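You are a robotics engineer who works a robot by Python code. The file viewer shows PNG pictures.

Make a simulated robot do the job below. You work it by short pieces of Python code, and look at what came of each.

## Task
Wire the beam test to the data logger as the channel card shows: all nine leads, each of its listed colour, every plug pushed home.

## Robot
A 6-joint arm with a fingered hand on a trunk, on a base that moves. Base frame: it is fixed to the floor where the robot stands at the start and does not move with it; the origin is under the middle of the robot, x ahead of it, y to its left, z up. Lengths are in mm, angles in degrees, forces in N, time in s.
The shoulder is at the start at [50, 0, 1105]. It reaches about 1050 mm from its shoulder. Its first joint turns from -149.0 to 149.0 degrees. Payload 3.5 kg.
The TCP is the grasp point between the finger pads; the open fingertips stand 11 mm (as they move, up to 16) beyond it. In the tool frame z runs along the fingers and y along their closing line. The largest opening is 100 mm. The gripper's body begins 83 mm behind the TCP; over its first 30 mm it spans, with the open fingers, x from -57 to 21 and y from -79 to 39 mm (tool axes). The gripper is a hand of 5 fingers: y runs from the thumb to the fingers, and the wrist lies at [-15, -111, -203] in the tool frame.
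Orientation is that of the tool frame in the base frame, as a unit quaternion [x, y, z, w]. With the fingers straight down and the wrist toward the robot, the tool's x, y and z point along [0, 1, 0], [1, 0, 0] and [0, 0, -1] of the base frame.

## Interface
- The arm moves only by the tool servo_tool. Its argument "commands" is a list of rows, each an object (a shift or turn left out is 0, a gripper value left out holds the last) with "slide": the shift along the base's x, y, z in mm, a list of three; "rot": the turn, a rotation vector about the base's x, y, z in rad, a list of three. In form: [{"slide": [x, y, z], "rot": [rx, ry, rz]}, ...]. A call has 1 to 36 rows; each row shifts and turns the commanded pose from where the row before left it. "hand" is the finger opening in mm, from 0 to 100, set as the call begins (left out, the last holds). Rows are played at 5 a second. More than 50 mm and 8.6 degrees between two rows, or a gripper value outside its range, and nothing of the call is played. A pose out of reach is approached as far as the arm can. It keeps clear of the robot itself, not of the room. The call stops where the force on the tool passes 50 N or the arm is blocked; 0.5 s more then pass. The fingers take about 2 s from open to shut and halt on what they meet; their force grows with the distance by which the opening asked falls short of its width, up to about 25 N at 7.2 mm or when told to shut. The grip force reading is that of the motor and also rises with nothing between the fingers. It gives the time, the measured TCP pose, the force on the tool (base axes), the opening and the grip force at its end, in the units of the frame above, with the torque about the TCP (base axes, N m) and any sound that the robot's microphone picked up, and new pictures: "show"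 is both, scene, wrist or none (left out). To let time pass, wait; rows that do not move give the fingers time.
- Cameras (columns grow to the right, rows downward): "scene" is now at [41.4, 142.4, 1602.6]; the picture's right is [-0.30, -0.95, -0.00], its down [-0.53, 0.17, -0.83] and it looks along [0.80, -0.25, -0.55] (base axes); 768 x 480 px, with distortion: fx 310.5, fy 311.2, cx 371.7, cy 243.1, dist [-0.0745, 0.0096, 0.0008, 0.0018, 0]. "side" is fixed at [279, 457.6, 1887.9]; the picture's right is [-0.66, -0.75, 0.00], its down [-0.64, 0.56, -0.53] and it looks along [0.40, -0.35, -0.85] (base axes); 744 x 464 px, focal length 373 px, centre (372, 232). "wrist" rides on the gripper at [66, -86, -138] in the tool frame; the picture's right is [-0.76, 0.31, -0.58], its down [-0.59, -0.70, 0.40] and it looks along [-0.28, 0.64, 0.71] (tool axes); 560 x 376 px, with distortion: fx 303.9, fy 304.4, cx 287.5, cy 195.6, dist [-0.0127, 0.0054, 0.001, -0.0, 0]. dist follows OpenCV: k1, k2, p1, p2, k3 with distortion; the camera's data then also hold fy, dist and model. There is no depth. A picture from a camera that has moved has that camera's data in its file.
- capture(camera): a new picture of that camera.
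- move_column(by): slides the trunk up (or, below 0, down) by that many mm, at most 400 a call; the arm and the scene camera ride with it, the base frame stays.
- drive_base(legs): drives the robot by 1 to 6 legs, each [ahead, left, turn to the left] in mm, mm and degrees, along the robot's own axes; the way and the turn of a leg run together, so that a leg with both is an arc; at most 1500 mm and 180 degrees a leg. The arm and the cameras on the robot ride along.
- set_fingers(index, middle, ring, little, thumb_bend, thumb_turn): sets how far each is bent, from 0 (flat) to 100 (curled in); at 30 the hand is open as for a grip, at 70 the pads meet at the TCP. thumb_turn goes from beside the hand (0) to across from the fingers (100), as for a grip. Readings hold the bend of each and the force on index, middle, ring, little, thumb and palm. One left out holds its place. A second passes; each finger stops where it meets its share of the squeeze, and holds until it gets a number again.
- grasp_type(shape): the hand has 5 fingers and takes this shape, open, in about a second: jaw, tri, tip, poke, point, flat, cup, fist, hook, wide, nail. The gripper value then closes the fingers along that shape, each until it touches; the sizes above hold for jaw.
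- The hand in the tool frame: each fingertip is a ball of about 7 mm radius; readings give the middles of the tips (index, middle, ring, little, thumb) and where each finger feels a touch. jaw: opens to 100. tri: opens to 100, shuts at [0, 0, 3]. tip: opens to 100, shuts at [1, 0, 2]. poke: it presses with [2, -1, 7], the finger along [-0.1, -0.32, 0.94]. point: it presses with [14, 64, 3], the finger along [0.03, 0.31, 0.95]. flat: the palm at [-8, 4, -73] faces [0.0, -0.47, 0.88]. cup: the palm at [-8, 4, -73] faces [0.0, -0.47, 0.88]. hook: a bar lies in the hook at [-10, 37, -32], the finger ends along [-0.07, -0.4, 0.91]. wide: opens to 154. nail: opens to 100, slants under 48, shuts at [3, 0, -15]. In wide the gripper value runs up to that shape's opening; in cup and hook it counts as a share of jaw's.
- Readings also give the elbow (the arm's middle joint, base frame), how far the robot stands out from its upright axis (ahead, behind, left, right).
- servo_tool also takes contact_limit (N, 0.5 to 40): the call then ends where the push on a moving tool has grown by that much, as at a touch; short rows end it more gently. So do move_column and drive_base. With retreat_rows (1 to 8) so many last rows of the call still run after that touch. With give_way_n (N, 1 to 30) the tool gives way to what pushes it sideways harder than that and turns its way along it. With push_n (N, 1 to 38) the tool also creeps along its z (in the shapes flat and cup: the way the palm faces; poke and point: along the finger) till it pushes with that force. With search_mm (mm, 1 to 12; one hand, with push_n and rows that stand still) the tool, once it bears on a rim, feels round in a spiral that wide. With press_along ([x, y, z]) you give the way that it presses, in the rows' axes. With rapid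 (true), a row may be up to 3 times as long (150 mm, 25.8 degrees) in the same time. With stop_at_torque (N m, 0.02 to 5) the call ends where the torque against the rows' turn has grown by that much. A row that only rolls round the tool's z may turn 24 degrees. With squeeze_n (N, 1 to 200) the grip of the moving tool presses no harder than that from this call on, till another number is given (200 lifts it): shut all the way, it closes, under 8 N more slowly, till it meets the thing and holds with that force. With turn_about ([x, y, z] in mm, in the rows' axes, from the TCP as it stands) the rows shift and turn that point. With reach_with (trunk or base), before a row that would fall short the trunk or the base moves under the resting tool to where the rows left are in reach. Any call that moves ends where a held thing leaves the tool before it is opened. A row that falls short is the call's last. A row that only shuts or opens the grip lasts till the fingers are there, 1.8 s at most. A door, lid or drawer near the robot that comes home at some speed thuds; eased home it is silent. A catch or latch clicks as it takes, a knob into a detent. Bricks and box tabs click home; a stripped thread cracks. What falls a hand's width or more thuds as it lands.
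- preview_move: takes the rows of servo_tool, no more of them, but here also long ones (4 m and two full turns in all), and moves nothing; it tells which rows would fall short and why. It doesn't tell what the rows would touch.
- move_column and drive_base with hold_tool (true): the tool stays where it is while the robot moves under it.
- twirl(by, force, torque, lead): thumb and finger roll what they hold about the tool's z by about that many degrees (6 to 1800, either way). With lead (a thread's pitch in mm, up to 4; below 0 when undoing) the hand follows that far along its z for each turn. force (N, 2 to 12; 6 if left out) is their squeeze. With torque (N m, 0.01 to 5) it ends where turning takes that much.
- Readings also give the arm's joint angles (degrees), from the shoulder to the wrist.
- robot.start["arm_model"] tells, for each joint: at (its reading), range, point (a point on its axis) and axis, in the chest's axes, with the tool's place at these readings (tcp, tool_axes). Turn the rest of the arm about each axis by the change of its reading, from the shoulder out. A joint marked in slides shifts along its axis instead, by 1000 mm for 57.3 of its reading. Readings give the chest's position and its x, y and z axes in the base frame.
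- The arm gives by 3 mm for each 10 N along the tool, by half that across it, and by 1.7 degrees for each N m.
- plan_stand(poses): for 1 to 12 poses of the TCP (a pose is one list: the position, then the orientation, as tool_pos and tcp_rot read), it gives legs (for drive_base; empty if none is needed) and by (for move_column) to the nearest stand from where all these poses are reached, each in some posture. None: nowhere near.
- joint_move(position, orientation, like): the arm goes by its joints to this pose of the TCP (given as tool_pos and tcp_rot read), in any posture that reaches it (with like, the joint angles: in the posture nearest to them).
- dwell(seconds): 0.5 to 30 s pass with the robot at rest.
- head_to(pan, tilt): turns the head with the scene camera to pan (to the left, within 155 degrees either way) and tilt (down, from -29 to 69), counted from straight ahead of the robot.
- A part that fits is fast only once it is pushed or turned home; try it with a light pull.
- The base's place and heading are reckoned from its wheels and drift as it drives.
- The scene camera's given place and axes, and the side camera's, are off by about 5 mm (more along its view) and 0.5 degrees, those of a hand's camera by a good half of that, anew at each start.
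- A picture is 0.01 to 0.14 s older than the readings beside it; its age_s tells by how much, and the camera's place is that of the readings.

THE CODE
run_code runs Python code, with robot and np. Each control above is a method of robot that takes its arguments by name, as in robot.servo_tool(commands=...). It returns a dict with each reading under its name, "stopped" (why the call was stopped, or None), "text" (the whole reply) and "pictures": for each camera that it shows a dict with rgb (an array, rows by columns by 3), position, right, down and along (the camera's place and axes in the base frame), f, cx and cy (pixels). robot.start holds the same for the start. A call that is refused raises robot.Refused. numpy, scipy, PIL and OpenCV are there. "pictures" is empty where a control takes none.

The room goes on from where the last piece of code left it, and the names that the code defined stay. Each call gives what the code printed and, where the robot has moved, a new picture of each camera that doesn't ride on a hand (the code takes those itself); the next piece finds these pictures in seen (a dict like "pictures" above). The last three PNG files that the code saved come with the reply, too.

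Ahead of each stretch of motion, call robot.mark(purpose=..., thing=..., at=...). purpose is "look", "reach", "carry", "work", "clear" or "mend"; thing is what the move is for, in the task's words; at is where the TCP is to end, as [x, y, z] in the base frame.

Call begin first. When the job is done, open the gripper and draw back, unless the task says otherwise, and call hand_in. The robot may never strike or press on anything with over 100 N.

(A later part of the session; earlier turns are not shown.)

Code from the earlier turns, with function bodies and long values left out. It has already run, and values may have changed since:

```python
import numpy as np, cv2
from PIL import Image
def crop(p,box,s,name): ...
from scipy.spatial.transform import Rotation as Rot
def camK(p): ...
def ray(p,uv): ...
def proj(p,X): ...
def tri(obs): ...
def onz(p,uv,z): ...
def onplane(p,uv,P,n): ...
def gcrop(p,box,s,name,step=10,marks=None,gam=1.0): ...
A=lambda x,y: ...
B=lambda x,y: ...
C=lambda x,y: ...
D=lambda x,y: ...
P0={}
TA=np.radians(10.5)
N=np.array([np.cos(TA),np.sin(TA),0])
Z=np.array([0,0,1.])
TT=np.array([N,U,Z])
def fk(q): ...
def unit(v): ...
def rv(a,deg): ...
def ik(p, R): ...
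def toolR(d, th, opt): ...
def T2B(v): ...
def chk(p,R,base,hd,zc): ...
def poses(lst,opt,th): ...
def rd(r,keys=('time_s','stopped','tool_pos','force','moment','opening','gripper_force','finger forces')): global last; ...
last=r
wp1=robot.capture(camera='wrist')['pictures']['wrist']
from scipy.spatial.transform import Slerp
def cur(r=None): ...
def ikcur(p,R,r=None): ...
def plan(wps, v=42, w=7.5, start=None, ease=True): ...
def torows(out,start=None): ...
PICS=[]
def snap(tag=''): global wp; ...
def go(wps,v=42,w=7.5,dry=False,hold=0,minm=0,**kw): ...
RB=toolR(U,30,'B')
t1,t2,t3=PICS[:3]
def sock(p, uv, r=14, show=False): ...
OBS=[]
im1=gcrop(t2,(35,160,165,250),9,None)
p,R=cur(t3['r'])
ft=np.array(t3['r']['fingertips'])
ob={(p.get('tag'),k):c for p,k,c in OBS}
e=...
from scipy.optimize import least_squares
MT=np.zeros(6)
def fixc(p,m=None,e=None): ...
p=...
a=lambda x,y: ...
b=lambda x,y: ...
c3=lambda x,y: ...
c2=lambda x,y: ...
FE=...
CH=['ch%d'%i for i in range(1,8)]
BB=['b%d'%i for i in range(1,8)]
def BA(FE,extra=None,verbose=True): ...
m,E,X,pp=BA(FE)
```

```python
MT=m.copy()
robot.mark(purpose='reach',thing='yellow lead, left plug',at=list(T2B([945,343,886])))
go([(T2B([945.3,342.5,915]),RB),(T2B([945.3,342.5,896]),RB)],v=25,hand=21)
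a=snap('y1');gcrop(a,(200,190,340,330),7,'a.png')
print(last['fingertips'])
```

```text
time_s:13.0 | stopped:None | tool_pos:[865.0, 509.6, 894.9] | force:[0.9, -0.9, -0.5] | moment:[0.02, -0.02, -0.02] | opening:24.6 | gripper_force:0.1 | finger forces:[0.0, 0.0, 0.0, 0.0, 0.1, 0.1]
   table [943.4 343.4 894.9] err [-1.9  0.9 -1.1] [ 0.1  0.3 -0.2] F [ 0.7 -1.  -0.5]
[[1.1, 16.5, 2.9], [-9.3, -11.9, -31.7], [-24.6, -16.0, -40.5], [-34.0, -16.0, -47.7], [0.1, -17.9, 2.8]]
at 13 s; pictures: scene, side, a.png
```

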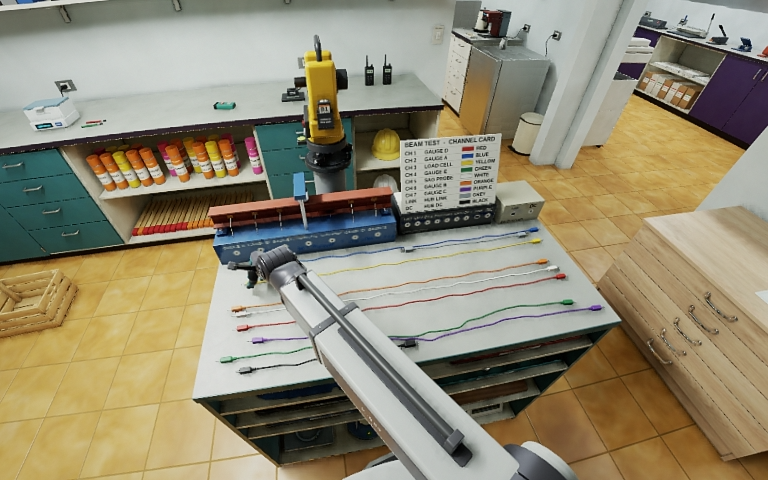

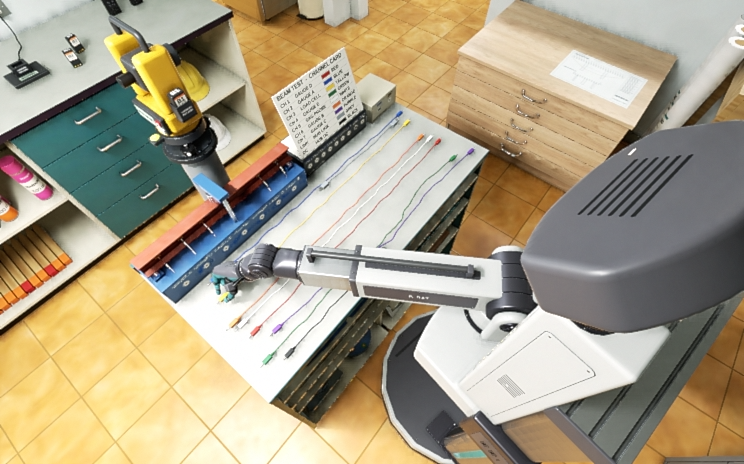

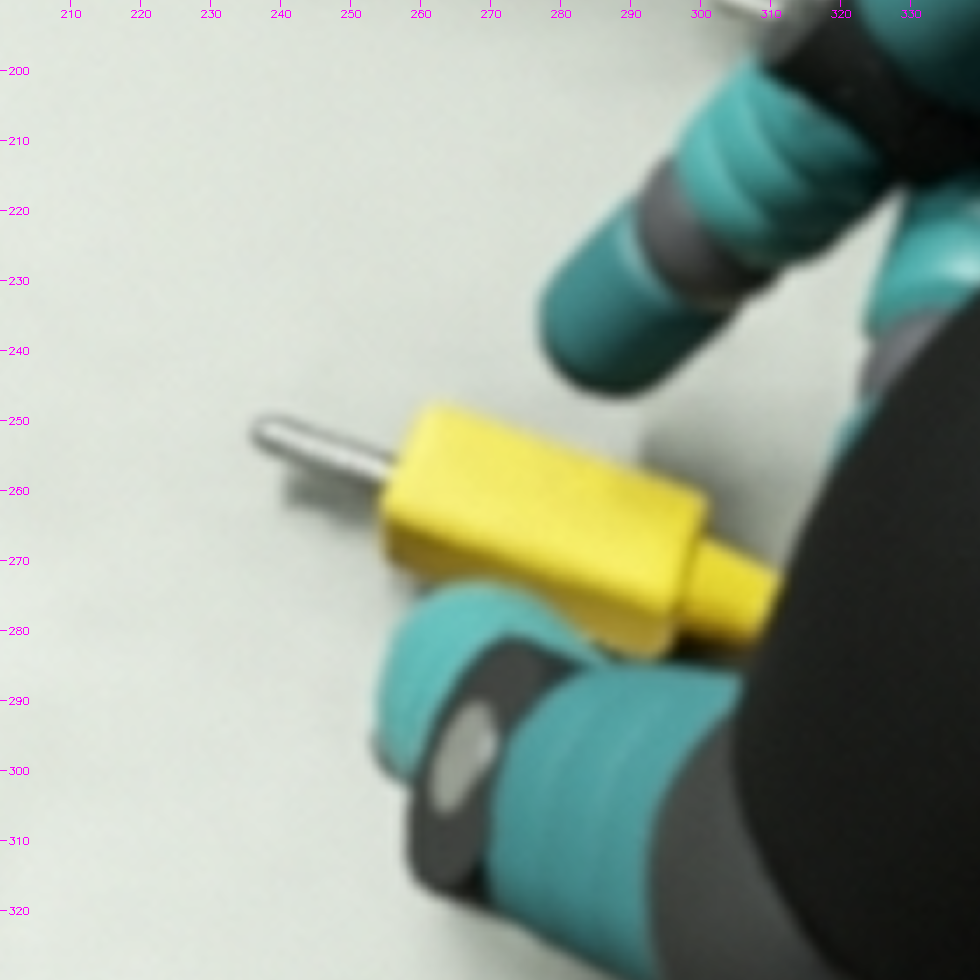

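```python
y1=PICS[3]
# render-and-compare plug model. plug frame: origin at the front face centre, x toward the pin tip, y left, z up
def boxpts(L,W,H): return np.array([[x,y,z] for x in(0,-L) for y in(W/2,-W/2) for z in(H/2,-H/2)])
FACES=[(0,2,6,4,(0,0,1)),(1,3,7,5,(0,0,-1)),(0,1,5,4,(0,1,0)),(2,3,7,6,(0,-1,0)),(0,1,3,2,(1,0,0)),(4,5,7,6,(-1,0,0))]
def ring(x,r,n=14): t=np.arange(n)*2*np.pi/n;return np.c_[np.full(n,x),r*np.cos(t),r*np.sin(t)]
DIM={'jack':dict(L=26,W=11.5,H=11,pl=14,pr=1.75,sl=10,s0=3.6,s1=2.6)}
def drawplug(p,o,R,d,box,s,im):
    x0,y0=box[:2];f=lambda Y:np.round((proj(p,o+np.array(Y)@R.T)-[x0,y0])*s).astype(np.int32)
    Bp=boxpts(d['L'],d['W'],d['H']);uv=f(Bp);c=camK(p)[3]
    for i,j,k,l,n in FACES:
        if (R@n)@(c-o-R@Bp[i])>0: cv2.polylines(im,[uv[[i,j,k,l]]],True,(255,0,255),1,cv2.LINE_AA)
    if 'nw' in d:
        Bn=boxpts(d['pl'],d['nw'],d['nh'])+[d['pl'],0,0];uv=f(Bn)
        for i,j,k,l,n in FACES:
            if (R@n)@(c-o-R@Bn[i])>0: cv2.polylines(im,[uv[[i,j,k,l]]],True,(255,0,0),1,cv2.LINE_AA)
    else:
        cv2.polylines(im,[cv2.convexHull(f(np.r_[ring(0,d['pr']),ring(d['pl']-d['pr']*.6,d['pr']),ring(d['pl'],d['pr']*.4)]))],True,(255,0,0),1,cv2.LINE_AA)
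    cv2.polylines(im,[cv2.convexHull(f(np.r_[ring(-d['L'],d['s0']),ring(-d['L']-d['sl'],d['s1'])]))],True,(0,0,255),1,cv2.LINE_AA)
    return im
def showplug(p,o,R,d,name=None,s=8,rad=None):
    q=fixc(p);c=proj(q,o-R[:,0]*10)[0]
    rad=rad or int(36*304/np.linalg.norm(o-q['position']))
    box=(int(c[0]-rad),int(c[1]-rad*.7),int(c[0]+rad),int(c[1]+rad*.7));s=min(s,900/(2*rad)) if s<=8 else s
    im=drawplug(q,o,R,d,box,s,gcrop(p,box,s,None))
    if name: Image.fromarray(im).save(name)
    return im
def flatR(yaw): return rv(Z,np.degrees(TA)+yaw)   # yaw from N, to the left
c=lambda x,y:(200+x/7,190+y/7)
obs=[(t2,{'ff':a_ for a_ in[0]})]
a=lambda x,y:(35+x/9,160+y/9);b=lambda x,y:(215+x/9,205+y/9)
PO=[(t2,(0,-1,1),a(213,450)),(t2,(0,1,1),a(126,530)),(t2,(-1,1,1),a(345,612)),(t2,(-1,-1,1),a(412,530)),(t2,(0,1,-1),a(188,592)),(t2,(-1,1,-1),a(378,657)),(t2,'tip',a(66,481)),
(t3,(0,-1,1),b(306,647)),(t3,(0,1,1),b(243,770)),(t3,(0,1,-1),b(255,822)),(t3,'tip',b(113,675)),
(y1,(0,-1,1),c(426,396)),(y1,(0,1,1),c(378,497)),(y1,(-1,1,1),c(675,608)),(y1,(-1,-1,1),c(711,495)),(y1,(0,1,-1),c(384,562)),(y1,(-1,1,-1),c(670,664)),(y1,'tip',c(249,427))]
def res(x):
    o=T2B(x[:3]);R=flatR(x[3]);L,W,H,pl=x[4:8];out=[]
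    for p,k,uv in PO:
        Y=[pl,0,0] if k=='tip' else [k[0]*L,k[1]*W/2,k[2]*H/2]
        out.append(proj(fixc(p),o+R@Y)[0]-uv)
    return np.ravel(out)
s=least_squares(res,[945,357,880,90,25,11,11,14]);print(s.x,np.round(s.fun,1))
DIM['jack'].update(L=s.x[4],W=s.x[5],H=s.x[6],pl=s.x[7])
for p,n in((y1,'a.png'),(t2,'b.png')): showplug(p,T2B(s.x[:3]),flatR(s.x[3]),DIM['jack'],n,s=10)
```

```text
[944.6 357.1 878.8  90.3  26.1  10.8  11.1  14.8] [-0.8  1.5 -0.   1.1 -0.6  0.9  0.4  1.2 -1.5  0.7  0.5  2.2  0.8  0.7 -0.6  0.9  0.6  0.3 -1.   0.5 -0.5  0.4  0.9 -0.8  1.2 -0.3  0.7 -1.2  0.6
 -0.8 -0.4 -1.1 -1.3 -1.3  0.2 -1.5]
at 13 s; pictures: a.png, b.png
```

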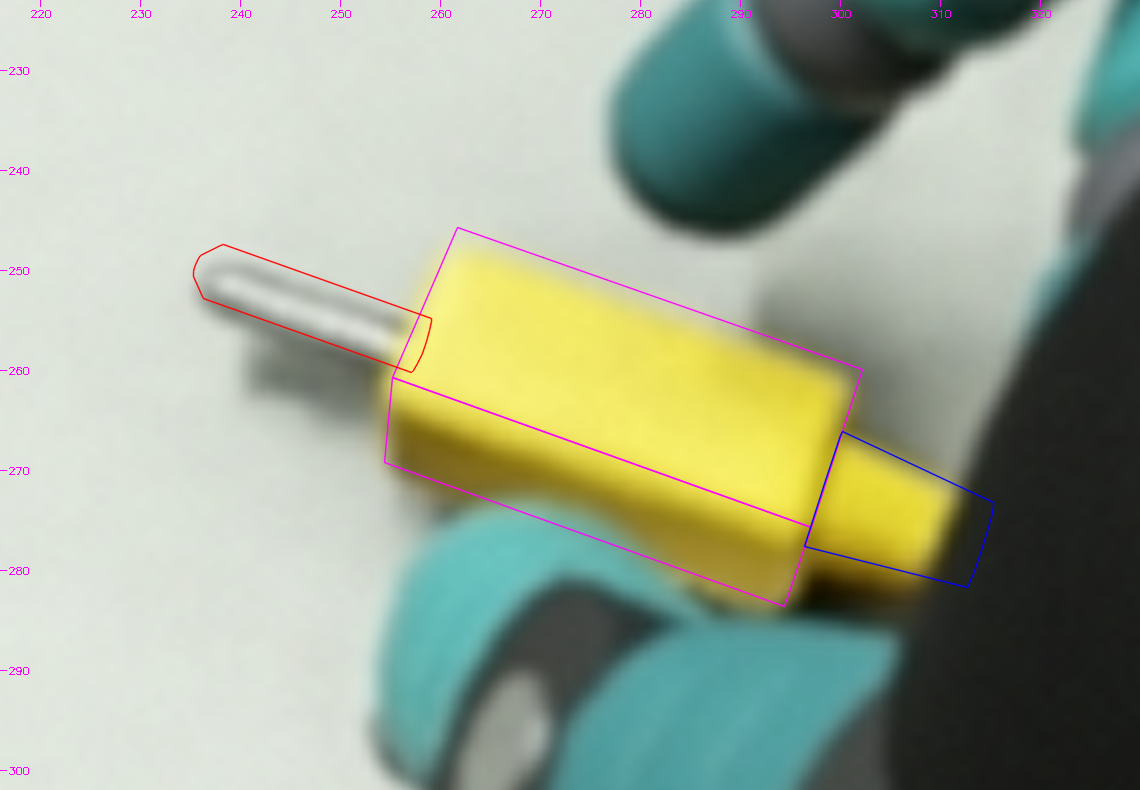

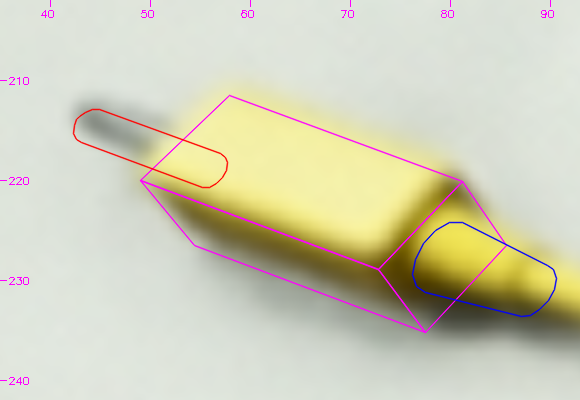

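```python
def slide(vs,**kw):
    rows=[{'slide':[float(x) for x in T2B(v)]} for v in vs]
    r=robot.servo_tool(commands=rows,**kw);rd(r);p,R=cur();print('   table',TT@p,'F',TT@np.array(r['force']),'M',np.round(TT@np.array(r['moment']),3).tolist());return r
r=slide([[.7,0,-3],[.7,0,-3]]+[[0,0,-1.2]]*9,contact_limit=2.5)
print(r['text'])
a=snap('y2');gcrop(a,(200,190,340,330),7,'a.png')
```

```text
time_s:15.4 | stopped:stopped in row 9: the force on the tool changed by as much as was asked; the commanded pose now lies on the row's line, as far along as the tool got | tool_pos:[868.7, 508.3, 882.3] | force:[-0.3, -0.8, 2.1] | moment:[-0.04, 0.04, -0.01] | opening:24.8 | gripper_force:0.1 | finger forces:[0.1, 0.1, 0.1, 0.0, 2.0, 0.0]
   table [946.8 341.5 882.3] F [-0.4 -0.7  2.1] M [-0.032, 0.047, -0.01]
time_s: 15.4
tool_pos: [868.7, 508.3, 882.3]
tcp_rot: [0.619, 0.741, 0.164, -0.201]
force: [-0.3, -0.8, 2.1]
moment: [-0.04, 0.04, -0.01]
opening: 24.8
gripper_force: 0.1
shape: tip
bend: [62.0, 91.0, 94.0, 96.0, 62.0, 100.0]
finger forces: [0.1, 0.1, 0.1, 0.0, 2.0, 0.0]
fingertips: [[1.1, 16.5, 2.9], [-9.3, -11.9, -31.7], [-24.6, -16.0, -40.5], [-34.0, -16.0, -47.7], [1.3, -17.9, 3.0]]
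touch: [-, -, -, -, [-5.1, -19.3, 11.9]]
joint angles: [-40.0, 84.8, 0.0, 6.2, 5.1, -39.0, 37.1]
elbow: [704.1, 309.2, 1061.9]
joints allow a turn about the tool's z of: [150.0, -190.0]
trunk travel left (down, up): [-600.0, 110.0]
robot x, y, heading: [279.3, 0.6, -0.3]
stands out: [637.0, 321.0, 526.0, 310.0]
chest position: [279.5, 1.8, 1104.6]
chest axes: [[1.0, -0.0042, 0.0009], [0.0042, 1.0, -0.0014], [-0.0009, 0.0014, 1.0]]
head pan, tilt: [0.0, 45.0]
stopped in row 9: the force on the tool changed by as much as was asked; the commanded pose now lies on the row's line, as far along as the tool got
at 15 s; pictures: scene, side, a.png
```

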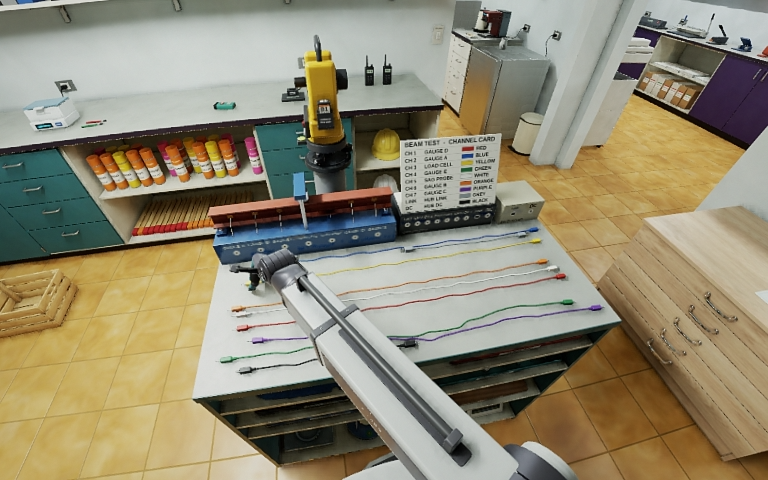

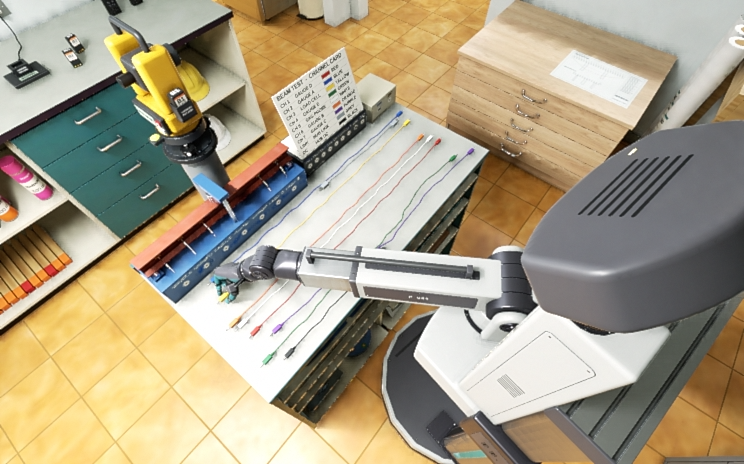

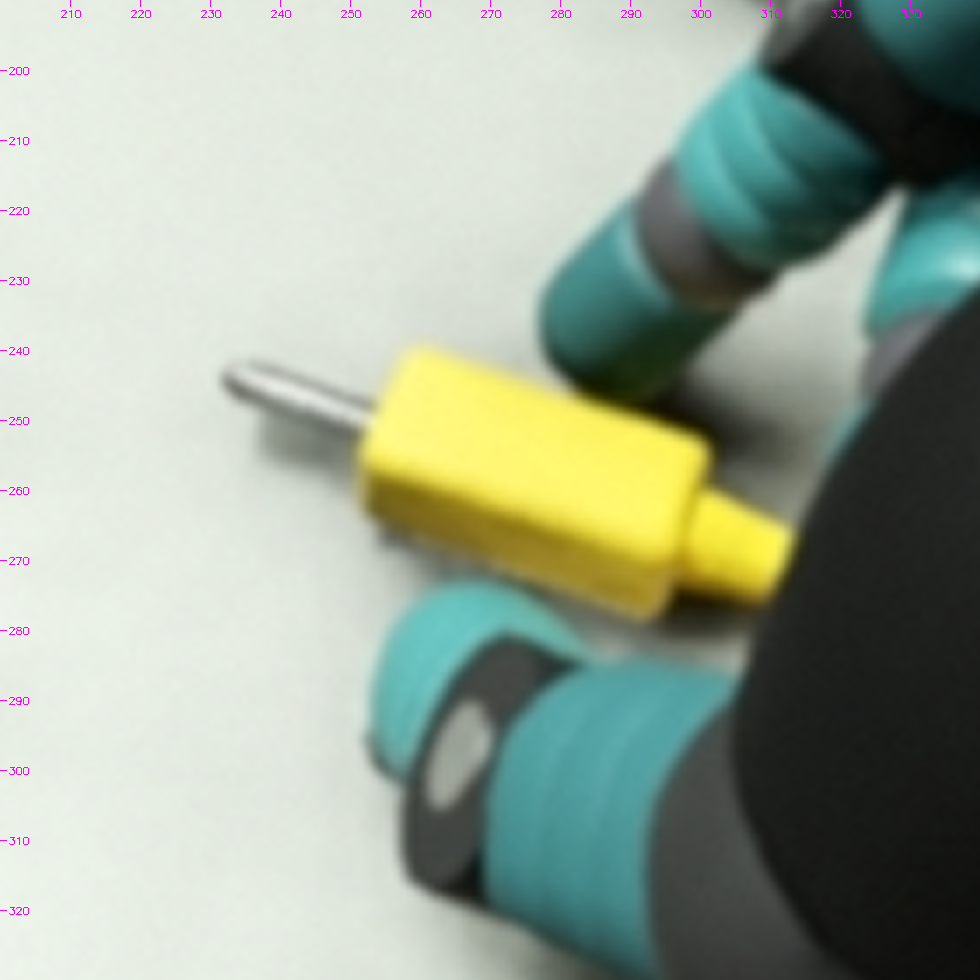

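```python
r=slide([[0,0,0]],hand=0,squeeze_n=14)
print(r['fingertips'],r.get('touch'))
a=snap('y3');gcrop(a,(200,190,340,330),7,'a.png')
```

```text
time_s:16.7 | stopped:None | tool_pos:[868.2, 508.3, 881.6] | force:[-0.3, -0.1, 0.3] | moment:[0.0, -0.01, -0.01] | opening:10.8 | gripper_force:8.1 | finger forces:[8.2, 0.0, 0.0, 0.0, 8.2, 0.0]
   table [946.3 341.6 881.6] F [-0.3 -0.   0.3] M [-0.002, -0.01, -0.01]
[[0.4, 14.0, 2.9], [-9.1, -11.8, -35.1], [-22.8, -17.6, -43.3], [-33.6, -16.6, -51.0], [0.3, -9.1, 1.4]] [[-0.4, 10.2, 2.8], None, None, None, [0.5, -1.8, 1.8]]
at 17 s; pictures: scene, side, a.png
```

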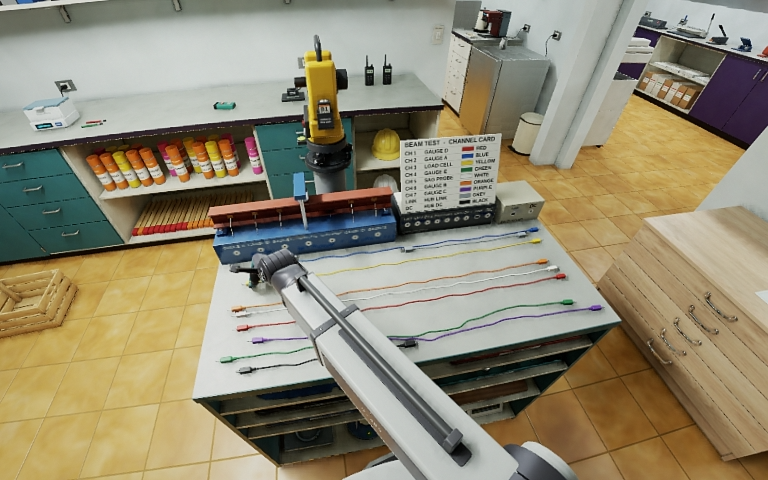

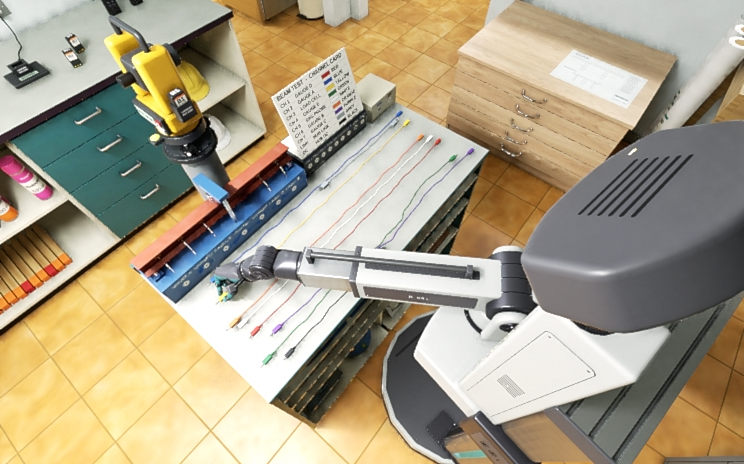

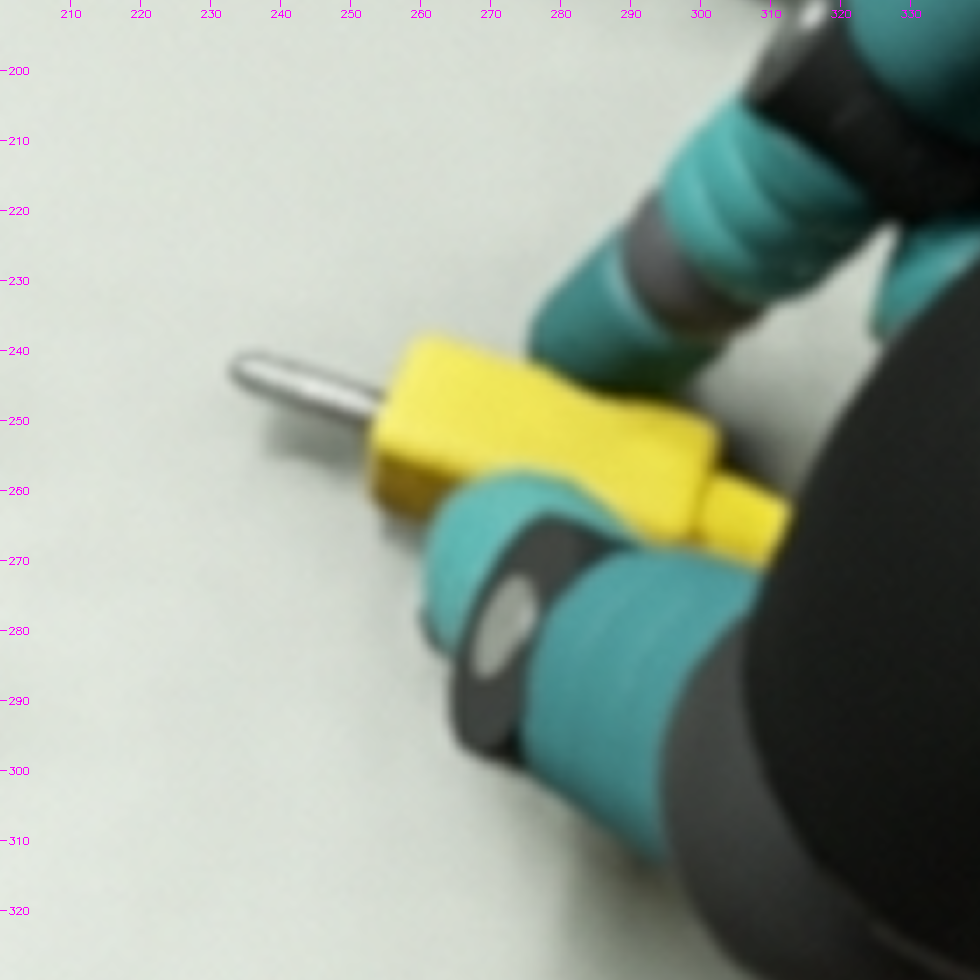

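```python
y2,y3=PICS[4],PICS[5]
def handmask(p):
    # teal / dark hand pixels
    hsv=cv2.cvtColor(cv2.GaussianBlur(p['rgb'],(0,0),.7),cv2.COLOR_RGB2HSV).astype(int)
    teal=(hsv[...,0]>=78)&(hsv[...,0]<=98)&(hsv[...,1]>70)
    dark=(hsv[...,2]<85)&(hsv[...,1]<70)
    m=(teal|dark).astype(np.uint8)
    m=cv2.morphologyEx(m,cv2.MORPH_OPEN,np.ones((5,5),np.uint8));m=cv2.morphologyEx(m,cv2.MORPH_CLOSE,np.ones((5,5),np.uint8))
    return m
def manfit(obs,x0,d,free,sig=None,verbose=True):
    # obs: (pic,key,uv); x: n,u,z,yaw,pitch,roll in table frame
    x0=np.array(x0,float);sig=np.array(sig if sig is not None else [1e3]*6,float)
    def pose(x): return T2B(x[:3]),flatR(x[3])@rv([0,1,0],-x[4])@rv([1,0,0],x[5])
    def res(v):
        x=x0.copy();x[free]=v;o,R=pose(x);out=[]
        for p,k,uv in obs:
            Y=[d['pl'],0,0] if k=='tip' else [k[0]*d['L'],k[1]*d['W']/2,k[2]*d['H']/2]
            out.append(proj(fixc(p),o+R@Y)[0]-uv)
        return np.r_[np.ravel(out)/.5,((x-x0)/sig)[free]]
    s=least_squares(res,x0[free]);x=x0.copy();x[free]=s.x
    if verbose: print(x,'rms px',round(float(np.sqrt(np.mean(s.fun**2))*.5),2))
    return x,*pose(x)
J=DIM['jack'];J.update(L=26,W=11,H=11,pl=14.5)
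O2=[(y2,(0,-1,1),c(409,342)),(y2,(0,1,1),c(356,455)),(y2,(-1,1,1),c(680,565)),(y2,(-1,-1,1),c(714,444)),(y2,(0,1,-1),c(364,513)),(y2,(-1,1,-1),c(664,624)),(y2,'tip',c(220,373))]
O3=[(y3,(0,-1,1),c(417,330)),(y3,(0,1,1),c(366,440)),(y3,(-1,1,1),c(694,545)),(y3,(-1,-1,1),c(724,426)),(y3,(0,1,-1),c(374,502)),(y3,'tip',c(229,366))]
for p,O in((t2,None),(y1,None),(y2,O2),(y3,O3)):
    O=O or [o for o in PO if o[0] is p]
    for z in(878.8,876):
        x,o,R=manfit(O,[945,357,z,90,0,0],J,[0,1,3])
    x,o,R=manfit(O,[945,357,z,90,0,0],J,[0,1,2,3])
    tp,tR=cur(p['r']);print(p['tag'],'centre in tool',tR.T@(o-13*R[:,0]-tp),'cam in tool',tR.T@(p['position']-tp))
```

```text
[945.7 358.  878.8  91.    0.    0. ] rms px 0.59
[946.7 360.4 876.   91.2   0.    0. ] rms px 0.58
[946.7 360.4 876.   91.2   0.    0. ] rms px 0.56
t2 centre in tool [131.4  20.  207.6] cam in tool [  68.5  -84.5 -140. ]
[943.9 357.  878.8  90.7   0.    0. ] rms px 0.56
[945.3 357.3 876.   90.8   0.    0. ] rms px 0.69
[943.2 356.9 880.2  90.7   0.    0. ] rms px 0.52
y1 centre in tool [-6.9  0.1 12.9] cam in tool [  65.8  -86.4 -138.5]
[943.9 357.3 878.8  90.9   0.    0. ] rms px 0.49
[945.4 357.6 876.   91.    0.    0. ] rms px 0.71
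[942.9 357.1 880.7  90.9   0.    0. ] rms px 0.42
y2 centre in tool [ 1.5 -3.6  2.7] cam in tool [  66.9  -87.1 -138.1]
[945.2 357.6 878.8  92.1   0.    0. ] rms px 0.44
[946.7 357.9 876.   92.2   0.    0. ] rms px 0.6
[944.7 357.5 879.7  92.    0.    0. ] rms px 0.42
y3 centre in tool [ 1.5 -1.1  3.1] cam in tool [  67.3  -86.2 -137.6]
at 17 s; pictures: none, as the robot has not moved
```

```python
Ms=[];Rs=[]
for p in PICS:
    tp,tR=cur(p['r']);K,d,R,c_=camK(p);Ms.append(tR.T@(c_-tp));Rs.append(tR.T@R.T)
CM=np.mean(Ms,0);CR=Rot.from_matrix(np.array(Rs)).mean().as_matrix();print(CM,np.std(Ms,0),[round(float(np.degrees(Rot.from_matrix(CR.T@r_).magnitude())),2) for r_ in Rs])
def camtool(p):
    K,d,R,c_=camK(p);tR=R.T@CR.T;return c_-tR@CM,tR
for p in PICS: print(p['tag'],TT@camtool(p)[0],TT@cur(p['r'])[0])
robot.mark(purpose='carry',thing='yellow lead, left plug to LOAD CELL',at=list(T2B([1023,168,922])))
r=slide([[0,0,4],[0,-1,8],[0,-3,14],[0,-4,14]],squeeze_n=25)
print(r['fingertips'],r.get('touch'))
a=snap('y4');gcrop(a,(200,190,340,330),7,'a.png');print(TT@camtool(a)[0])
```

```text
[  67.1  -86.2 -138.4] [0.9 0.8 0.8] [0.05, 0.13, 0.2, 0.09, 0.05, 0.06]
t1 [ 920.  -170.  1027.4] [ 920.3 -170.7 1027.5]
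t2 [928.1 130.7 992.8] [926.7 130.3 990.9]
t3 [943.2 335.  945.6] [943.3 335.5 946.2]
y1 [943.3 342.4 894.4] [943.4 343.4 894.9]
y2 [945.9 341.5 882. ] [946.8 341.5 882.3]
y3 [946.4 342.1 881. ] [946.3 341.6 881.6]
time_s:18.0 | stopped:None | tool_pos:[871.2, 501.4, 922.0] | force:[-1.2, -0.1, -0.4] | moment:[-0.01, -0.02, 0.0] | opening:7.7 | gripper_force:11.1 | finger forces:[10.4, 0.1, 0.0, 0.1, 10.4, 0.0]
   table [948.  334.2 922. ] F [-1.2  0.1 -0.4] M [-0.013, -0.018, 0.0]
[[0.4, 14.0, 2.9], [-7.9, -15.8, -46.7], [-22.6, -20.2, -55.4], [-32.4, -17.1, -61.6], [0.9, -8.3, 3.3]] [[0.9, 9.4, 3.3], None, None, None, [0.7, -2.8, 2.5]]
[947.5 334.3 921. ]
at 18 s; pictures: scene, side, a.png
```

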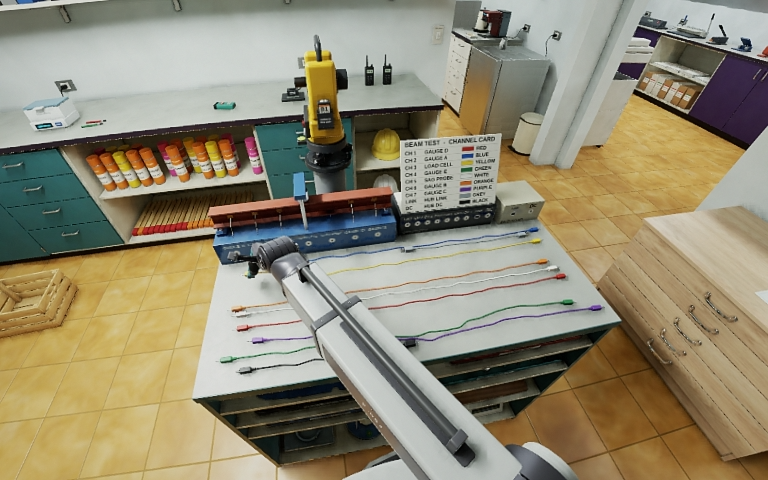

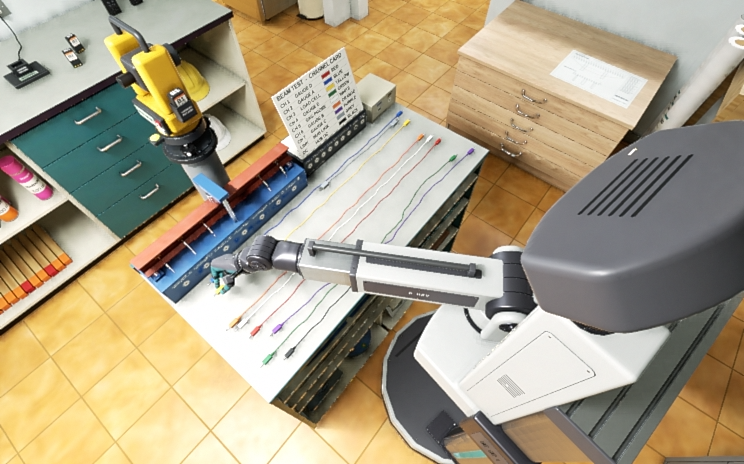

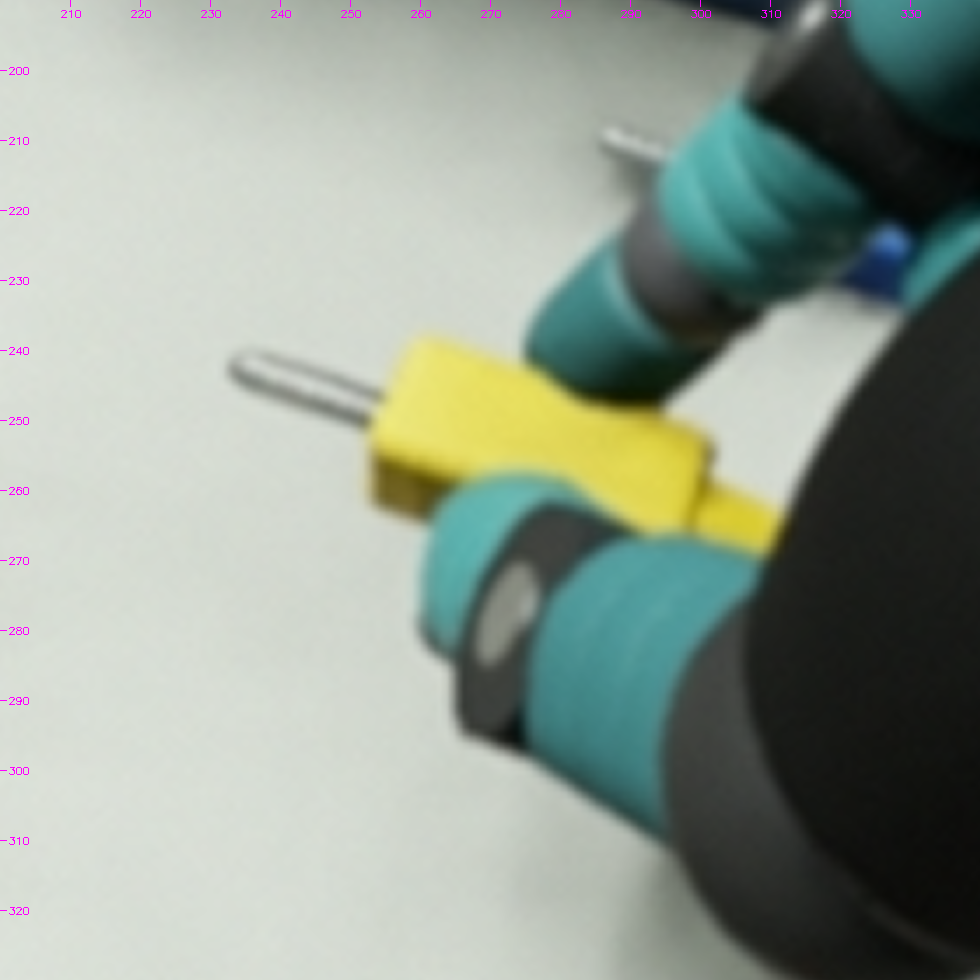

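```python
SK={k:v.copy() for k,v in X.items() if k in P0}
RI=toolR(N,30,'B')
def mid(Ra,Rb,t): return Slerp([0,1],Rot.from_matrix([Ra,Rb]))(t).as_matrix()
go([(T2B([960,255,955]),mid(RB,RI,.5)),(T2B([975,180,935]),mid(RB,RI,.95)),(T2B([992,168,925]),RI)],v=40,w=7)
print(last['fingertips'],last.get('touch'))
a=snap('y5');gcrop(a,(170,190,340,310),7,'a.png');gcrop(a,(0,0,560,376),2,'b.png',50);print(TT@camtool(a)[0])
```

```text
time_s:21.5 | stopped:None | tool_pos:[943.4, 346.7, 924.9] | force:[0.7, -0.2, 0.5] | moment:[0.02, 0.04, 0.0] | opening:6.1 | gripper_force:11.6 | finger forces:[11.0, 0.1, 0.1, 0.0, 11.0, 0.0]
   table [990.8 169.  924.9] err [-1.2  1.  -0.1] [-0.  -0.2  0.2] F [ 0.7 -0.3  0.5]
[[2.2, 13.4, 3.0], [-8.0, -15.2, -50.1], [-22.4, -19.7, -55.0], [-32.0, -15.9, -63.5], [3.8, -8.0, 2.7]] [[2.2, 9.0, 3.1], None, None, None, [2.2, -3.1, 3.0]]
[989.7 168.2 925.6]
at 21 s; pictures: scene, side, a.png, b.png
```

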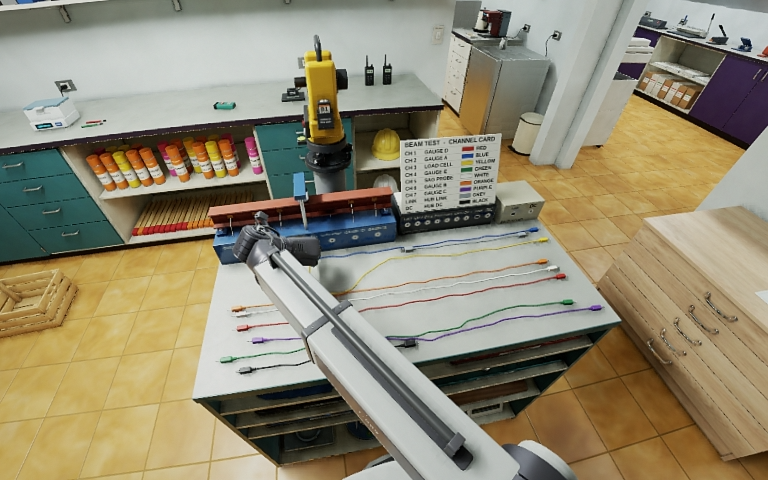

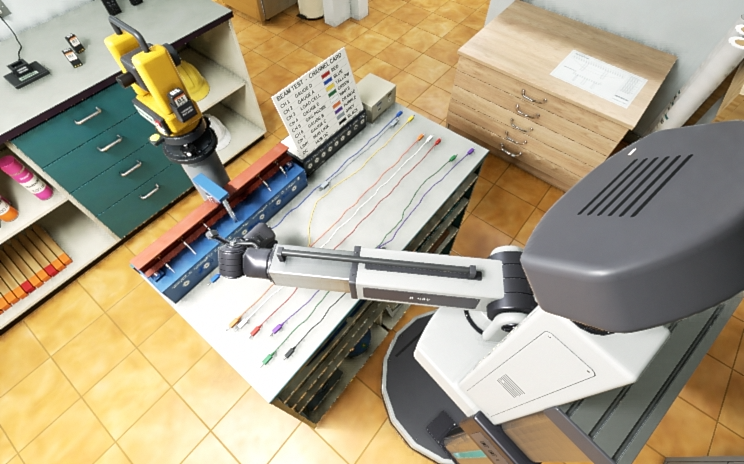

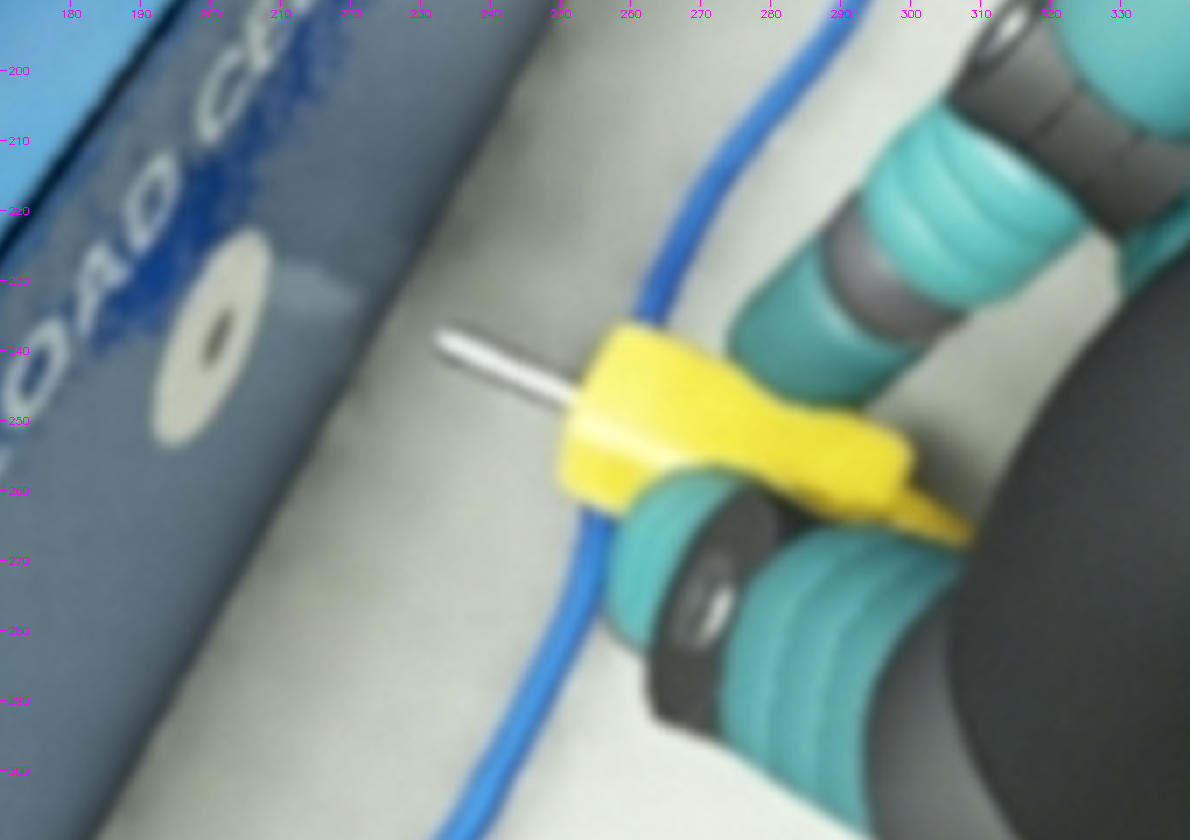

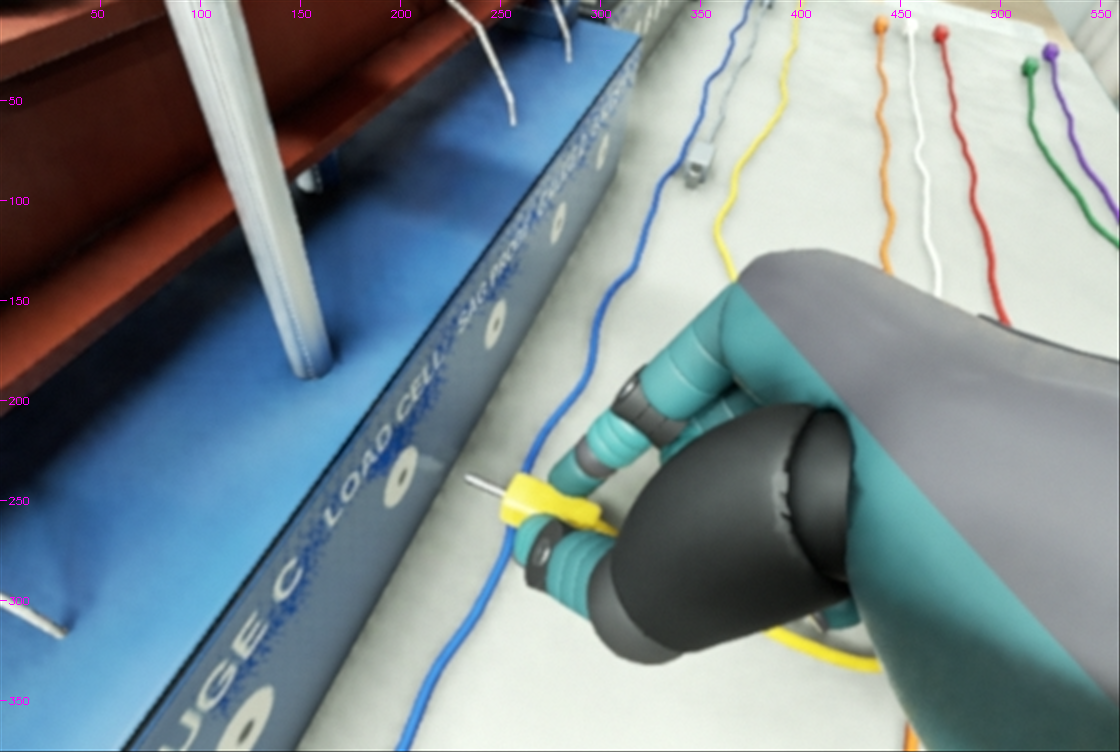

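```python
from scipy.ndimage import map_coordinates
y4,y5=PICS[6],PICS[7]
def xpose(x): return T2B(x[:3]),flatR(x[3])@rv([0,1,0],-x[4])@rv([1,0,0],x[5])
def topar(o,R):
    Rt=TT@R;e=Rot.from_matrix(Rt).as_euler('ZYX',degrees=True);return np.r_[TT@o,e[0],-e[1],e[2]]
def parts(d):
    r=d.get('r',1.2);P=[[(boxpts(d['L']-2*r,d['W']-2*r,d['H']-2*r)-[r,0,0]),np.full(8,r)]]
    if 'nw' in d:
        rn=d.get('rn',.6);P.append([boxpts(d['pl']-rn,d['nw']-2*rn,d['nh']-2*rn)+[d['pl']-rn,0,0],np.full(8,rn)])
    elif d.get('flat'):
        P.append([np.r_[ring(0,d['pr']-.3,10),ring(d['pl']-.3,d['pr']-.3,10)],np.full(20,.3)])
    else: P.append([np.array([[0,0,0],[d['pl']-d['pr'],0,0]]),np.full(2,d['pr'])])
    P.append([np.array([[-d['L'],0,0],[-d['L']-d['sl']+1,0,0]]),np.array([d['s0'],d['s1']])])
    return P
def silh(q,o,R,d,step=1.5):
    # silhouette samples: list of (part, model point, radius, uv, normal)
    out=[];polys=[];cpos=q['position'];al=q['along']
    th=np.radians(np.arange(0,360,12.));circ=np.c_[np.cos(th),np.sin(th)]
    for ip,(V,rr) in enumerate(parts(d)):
        W_=o+V@R.T;uv=proj(q,W_);sc_=q['f']/((W_-cpos)@al)
        pts=(uv[:,None,:]+(rr*sc_)[:,None,None]*circ[None]).reshape(-1,2);own=np.repeat(np.arange(len(V)),len(circ))
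        h=cv2.convexHull(pts.astype(np.float32),returnPoints=False)[:,0];polys.append(pts[h].astype(np.float32));cen=pts[h].mean(0)
        acc=0
        for i in range(len(h)):
            a_,b_=h[i],h[(i+1)%len(h)];e=pts[b_]-pts[a_];l=np.linalg.norm(e)
            if l<1e-6: continue
            n=np.array([e[1],-e[0]])/l
            if n@(pts[a_]-cen)<0:n=-n
            while acc<l:
                t=acc/l;out.append((ip,V[own[a_]]*(1-t)+V[own[b_]]*t,rr[own[a_]]*(1-t)+rr[own[b_]]*t,pts[a_]+t*e,n));acc+=step
            acc-=l
    keep=[]
    for s_ in out:
        if all(cv2.pointPolygonTest(polys[j],tuple(map(float,s_[3])),True)<-1.5 for j in range(len(polys)) if j!=s_[0]): keep.append(s_)
    return keep,polys
def edgefit(p,x0,d,sig,mask=None,rng=(4,3,2,1.5,1.5),use=(0,1),prior=None,verbose=True,xprior=None,bias=0):
    q=fixc(p);x=np.array(x0,float);xp=x.copy() if xprior is None else np.array(xprior,float);sig=np.array(sig,float)
    img=p['rgb'].astype(np.float32)
    hm=handmask(p) if mask is None else mask
    hm=cv2.dilate(hm,np.ones((3,3),np.uint8))
    for rg in rng:
        o,R=xpose(x);S,_=silh(q,o,R,d);M=[]
        for ip,V,r,uv,n in S:
            if ip not in use: continue
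            t=np.arange(-rg-1,rg+1.01,.25);L_=uv+t[:,None]*n
            if not(3<uv[0]<556 and 3<uv[1]<372):continue
            if map_coordinates(hm,[L_[:,1],L_[:,0]],order=0,mode='nearest')[np.abs(t)<=2].any(): continue
            tg=np.array([-n[1],n[0]])
            pr=np.mean([np.array([map_coordinates(img[...,k],[L_[:,1]+j*tg[1],L_[:,0]+j*tg[0]],order=1,mode='nearest') for k in range(3)]).T for j in(-1,0,1)],0)
            g=np.linalg.norm(pr[8:]-pr[:-8],axis=1);tt=t[4:-4]
            wg=g*np.exp(-tt**2/(2*(rg*1.0)**2))
            pk=[i for i in range(1,len(g)-1) if g[i]>=g[i-1] and g[i]>=g[i+1] and g[i]>10]
            if not pk: continue
            if ip==1 and 'nw' not in d: i=max(pk,key=lambda i:wg[i]*(1.6 if tt[i]>-.6 else .5))
            else: i=max(pk,key=lambda i:wg[i])
            lo=max(0,i-3);hi=min(len(g),i+4);w_=np.maximum(g[lo:hi]-.8*g[i],0);tm=(w_*tt[lo:hi]).sum()/w_.sum()
            M.append((V,r,uv+tm*n,n,min(1,g[i]/40),ip))
        V=np.array([m_[0] for m_ in M]);rr=np.array([m_[1] for m_ in M]);E_=np.array([m_[2] for m_ in M]);Nn=np.array([m_[3] for m_ in M]);wt=np.array([m_[4] for m_ in M])
        def res(xx,full=True):
            o,R=xpose(xx);W_=o+V@R.T;e=((proj(q,W_)-E_)*Nn).sum(1)+rr*q['f']/((W_-q['position'])@q['along'])+bias
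            if not full: return e
            z=e*wt/.5;z=np.sign(z)*np.sqrt(2*np.log1p(z*z/2))
            return np.r_[z,(xx-xp)/sig,prior(xx) if prior else []]
        s=least_squares(res,x);x=s.x
    sd=np.sqrt(np.diag(np.linalg.pinv(s.jac.T@s.jac)));e=res(x,False)
    if verbose: print(p.get('tag'),'fit',x,'sd',sd,'n',len(M),'med|e|',round(float(np.median(np.abs(e))),2),'mean',round(float(np.median(e)),2))
    return x,E_
def showfit(p,x,d,name=None,E_=None,s=9,extra=None,rad=None):
    q=fixc(p);o,R=xpose(x);c_=proj(q,o-R[:,0]*6)[0];rad=rad or int(34*304/np.linalg.norm(o-q['position']))
    box=(int(c_[0]-rad),int(c_[1]-rad*.62),int(c_[0]+rad),int(c_[1]+rad*.62));s=min(s,1000/(2*rad));im=gcrop(p,box,s,None)
    f=lambda uv:np.round((np.array(uv)-box[:2])*s).astype(np.int32)
    for P in silh(q,o,R,d)[1]: cv2.polylines(im,[f(P)],True,(255,0,255),1,cv2.LINE_AA)
    Bp=boxpts(d['L']-.7,d['W']-.7,d['H']-.7)-[.35,0,0];uv=f(proj(q,o+Bp@R.T))
    for i,j,k,l,n in FACES:
        if (R@n)@(q['position']-o-R@Bp[i])>0: cv2.polylines(im,[uv[[i,j,k,l]]],True,(255,120,0),1,cv2.LINE_AA)
    if E_ is not None:
        for e in f(E_): cv2.circle(im,tuple(map(int,e)),1,(0,0,255),-1)
    if extra is not None:
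        for e in f(proj(q,extra)): cv2.drawMarker(im,tuple(map(int,e)),(255,0,0),cv2.MARKER_CROSS,9,1)
    if name: Image.fromarray(im).save(name)
    return im
BIG=[1e2]*6
x2,E2=edgefit(y2,[943.9,357.3,878.8,91,0,0],J,BIG);showfit(y2,x2,J,'a.png',E2)
x3,E3=edgefit(y3,[945.2,357.6,878.8,92,0,0],J,BIG)
def carry(x,pa,pb):
    o,R=xpose(x);ta,Ra=camtool(pa);tb,Rb=camtool(pb);return topar(tb+Rb@Ra.T@(o-ta),Rb@Ra.T@R)
x4,E4=edgefit(y4,carry(x3,y3,y4),J,BIG);showfit(y4,x4,J,'b.png',E4)
x5,E5=edgefit(y5,carry(x4,y4,y5)+[0,0,1,0,8,0],J,BIG);showfit(y5,x5,J,'c.png',E5)
```

```text
y2 fit [942.6 357.  881.7  86.1  -7.8   7.1] sd [0.4 0.1 0.7 0.7 1.3 2.7] n 96 med|e| 0.24 mean -0.15
y3 fit [944.1 357.4 880.8  88.4  -5.7   6.1] sd [0.6 0.2 1.1 1.  1.7 3.7] n 75 med|e| 0.42 mean -0.16
y4 fit [944.8 349.6 921.4  87.2  -5.4  -0.8] sd [0.6 0.2 1.  1.  1.6 2.4] n 71 med|e| 0.23 mean -0.14
y5 fit [1006.2  170.4  925.8   -6.8   -7.7    5.1] sd [0.3 0.7 1.2 1.1 1.7 3.4] n 63 med|e| 0.3 mean 0.09
at 21 s; pictures: a.png, b.png, c.png
```

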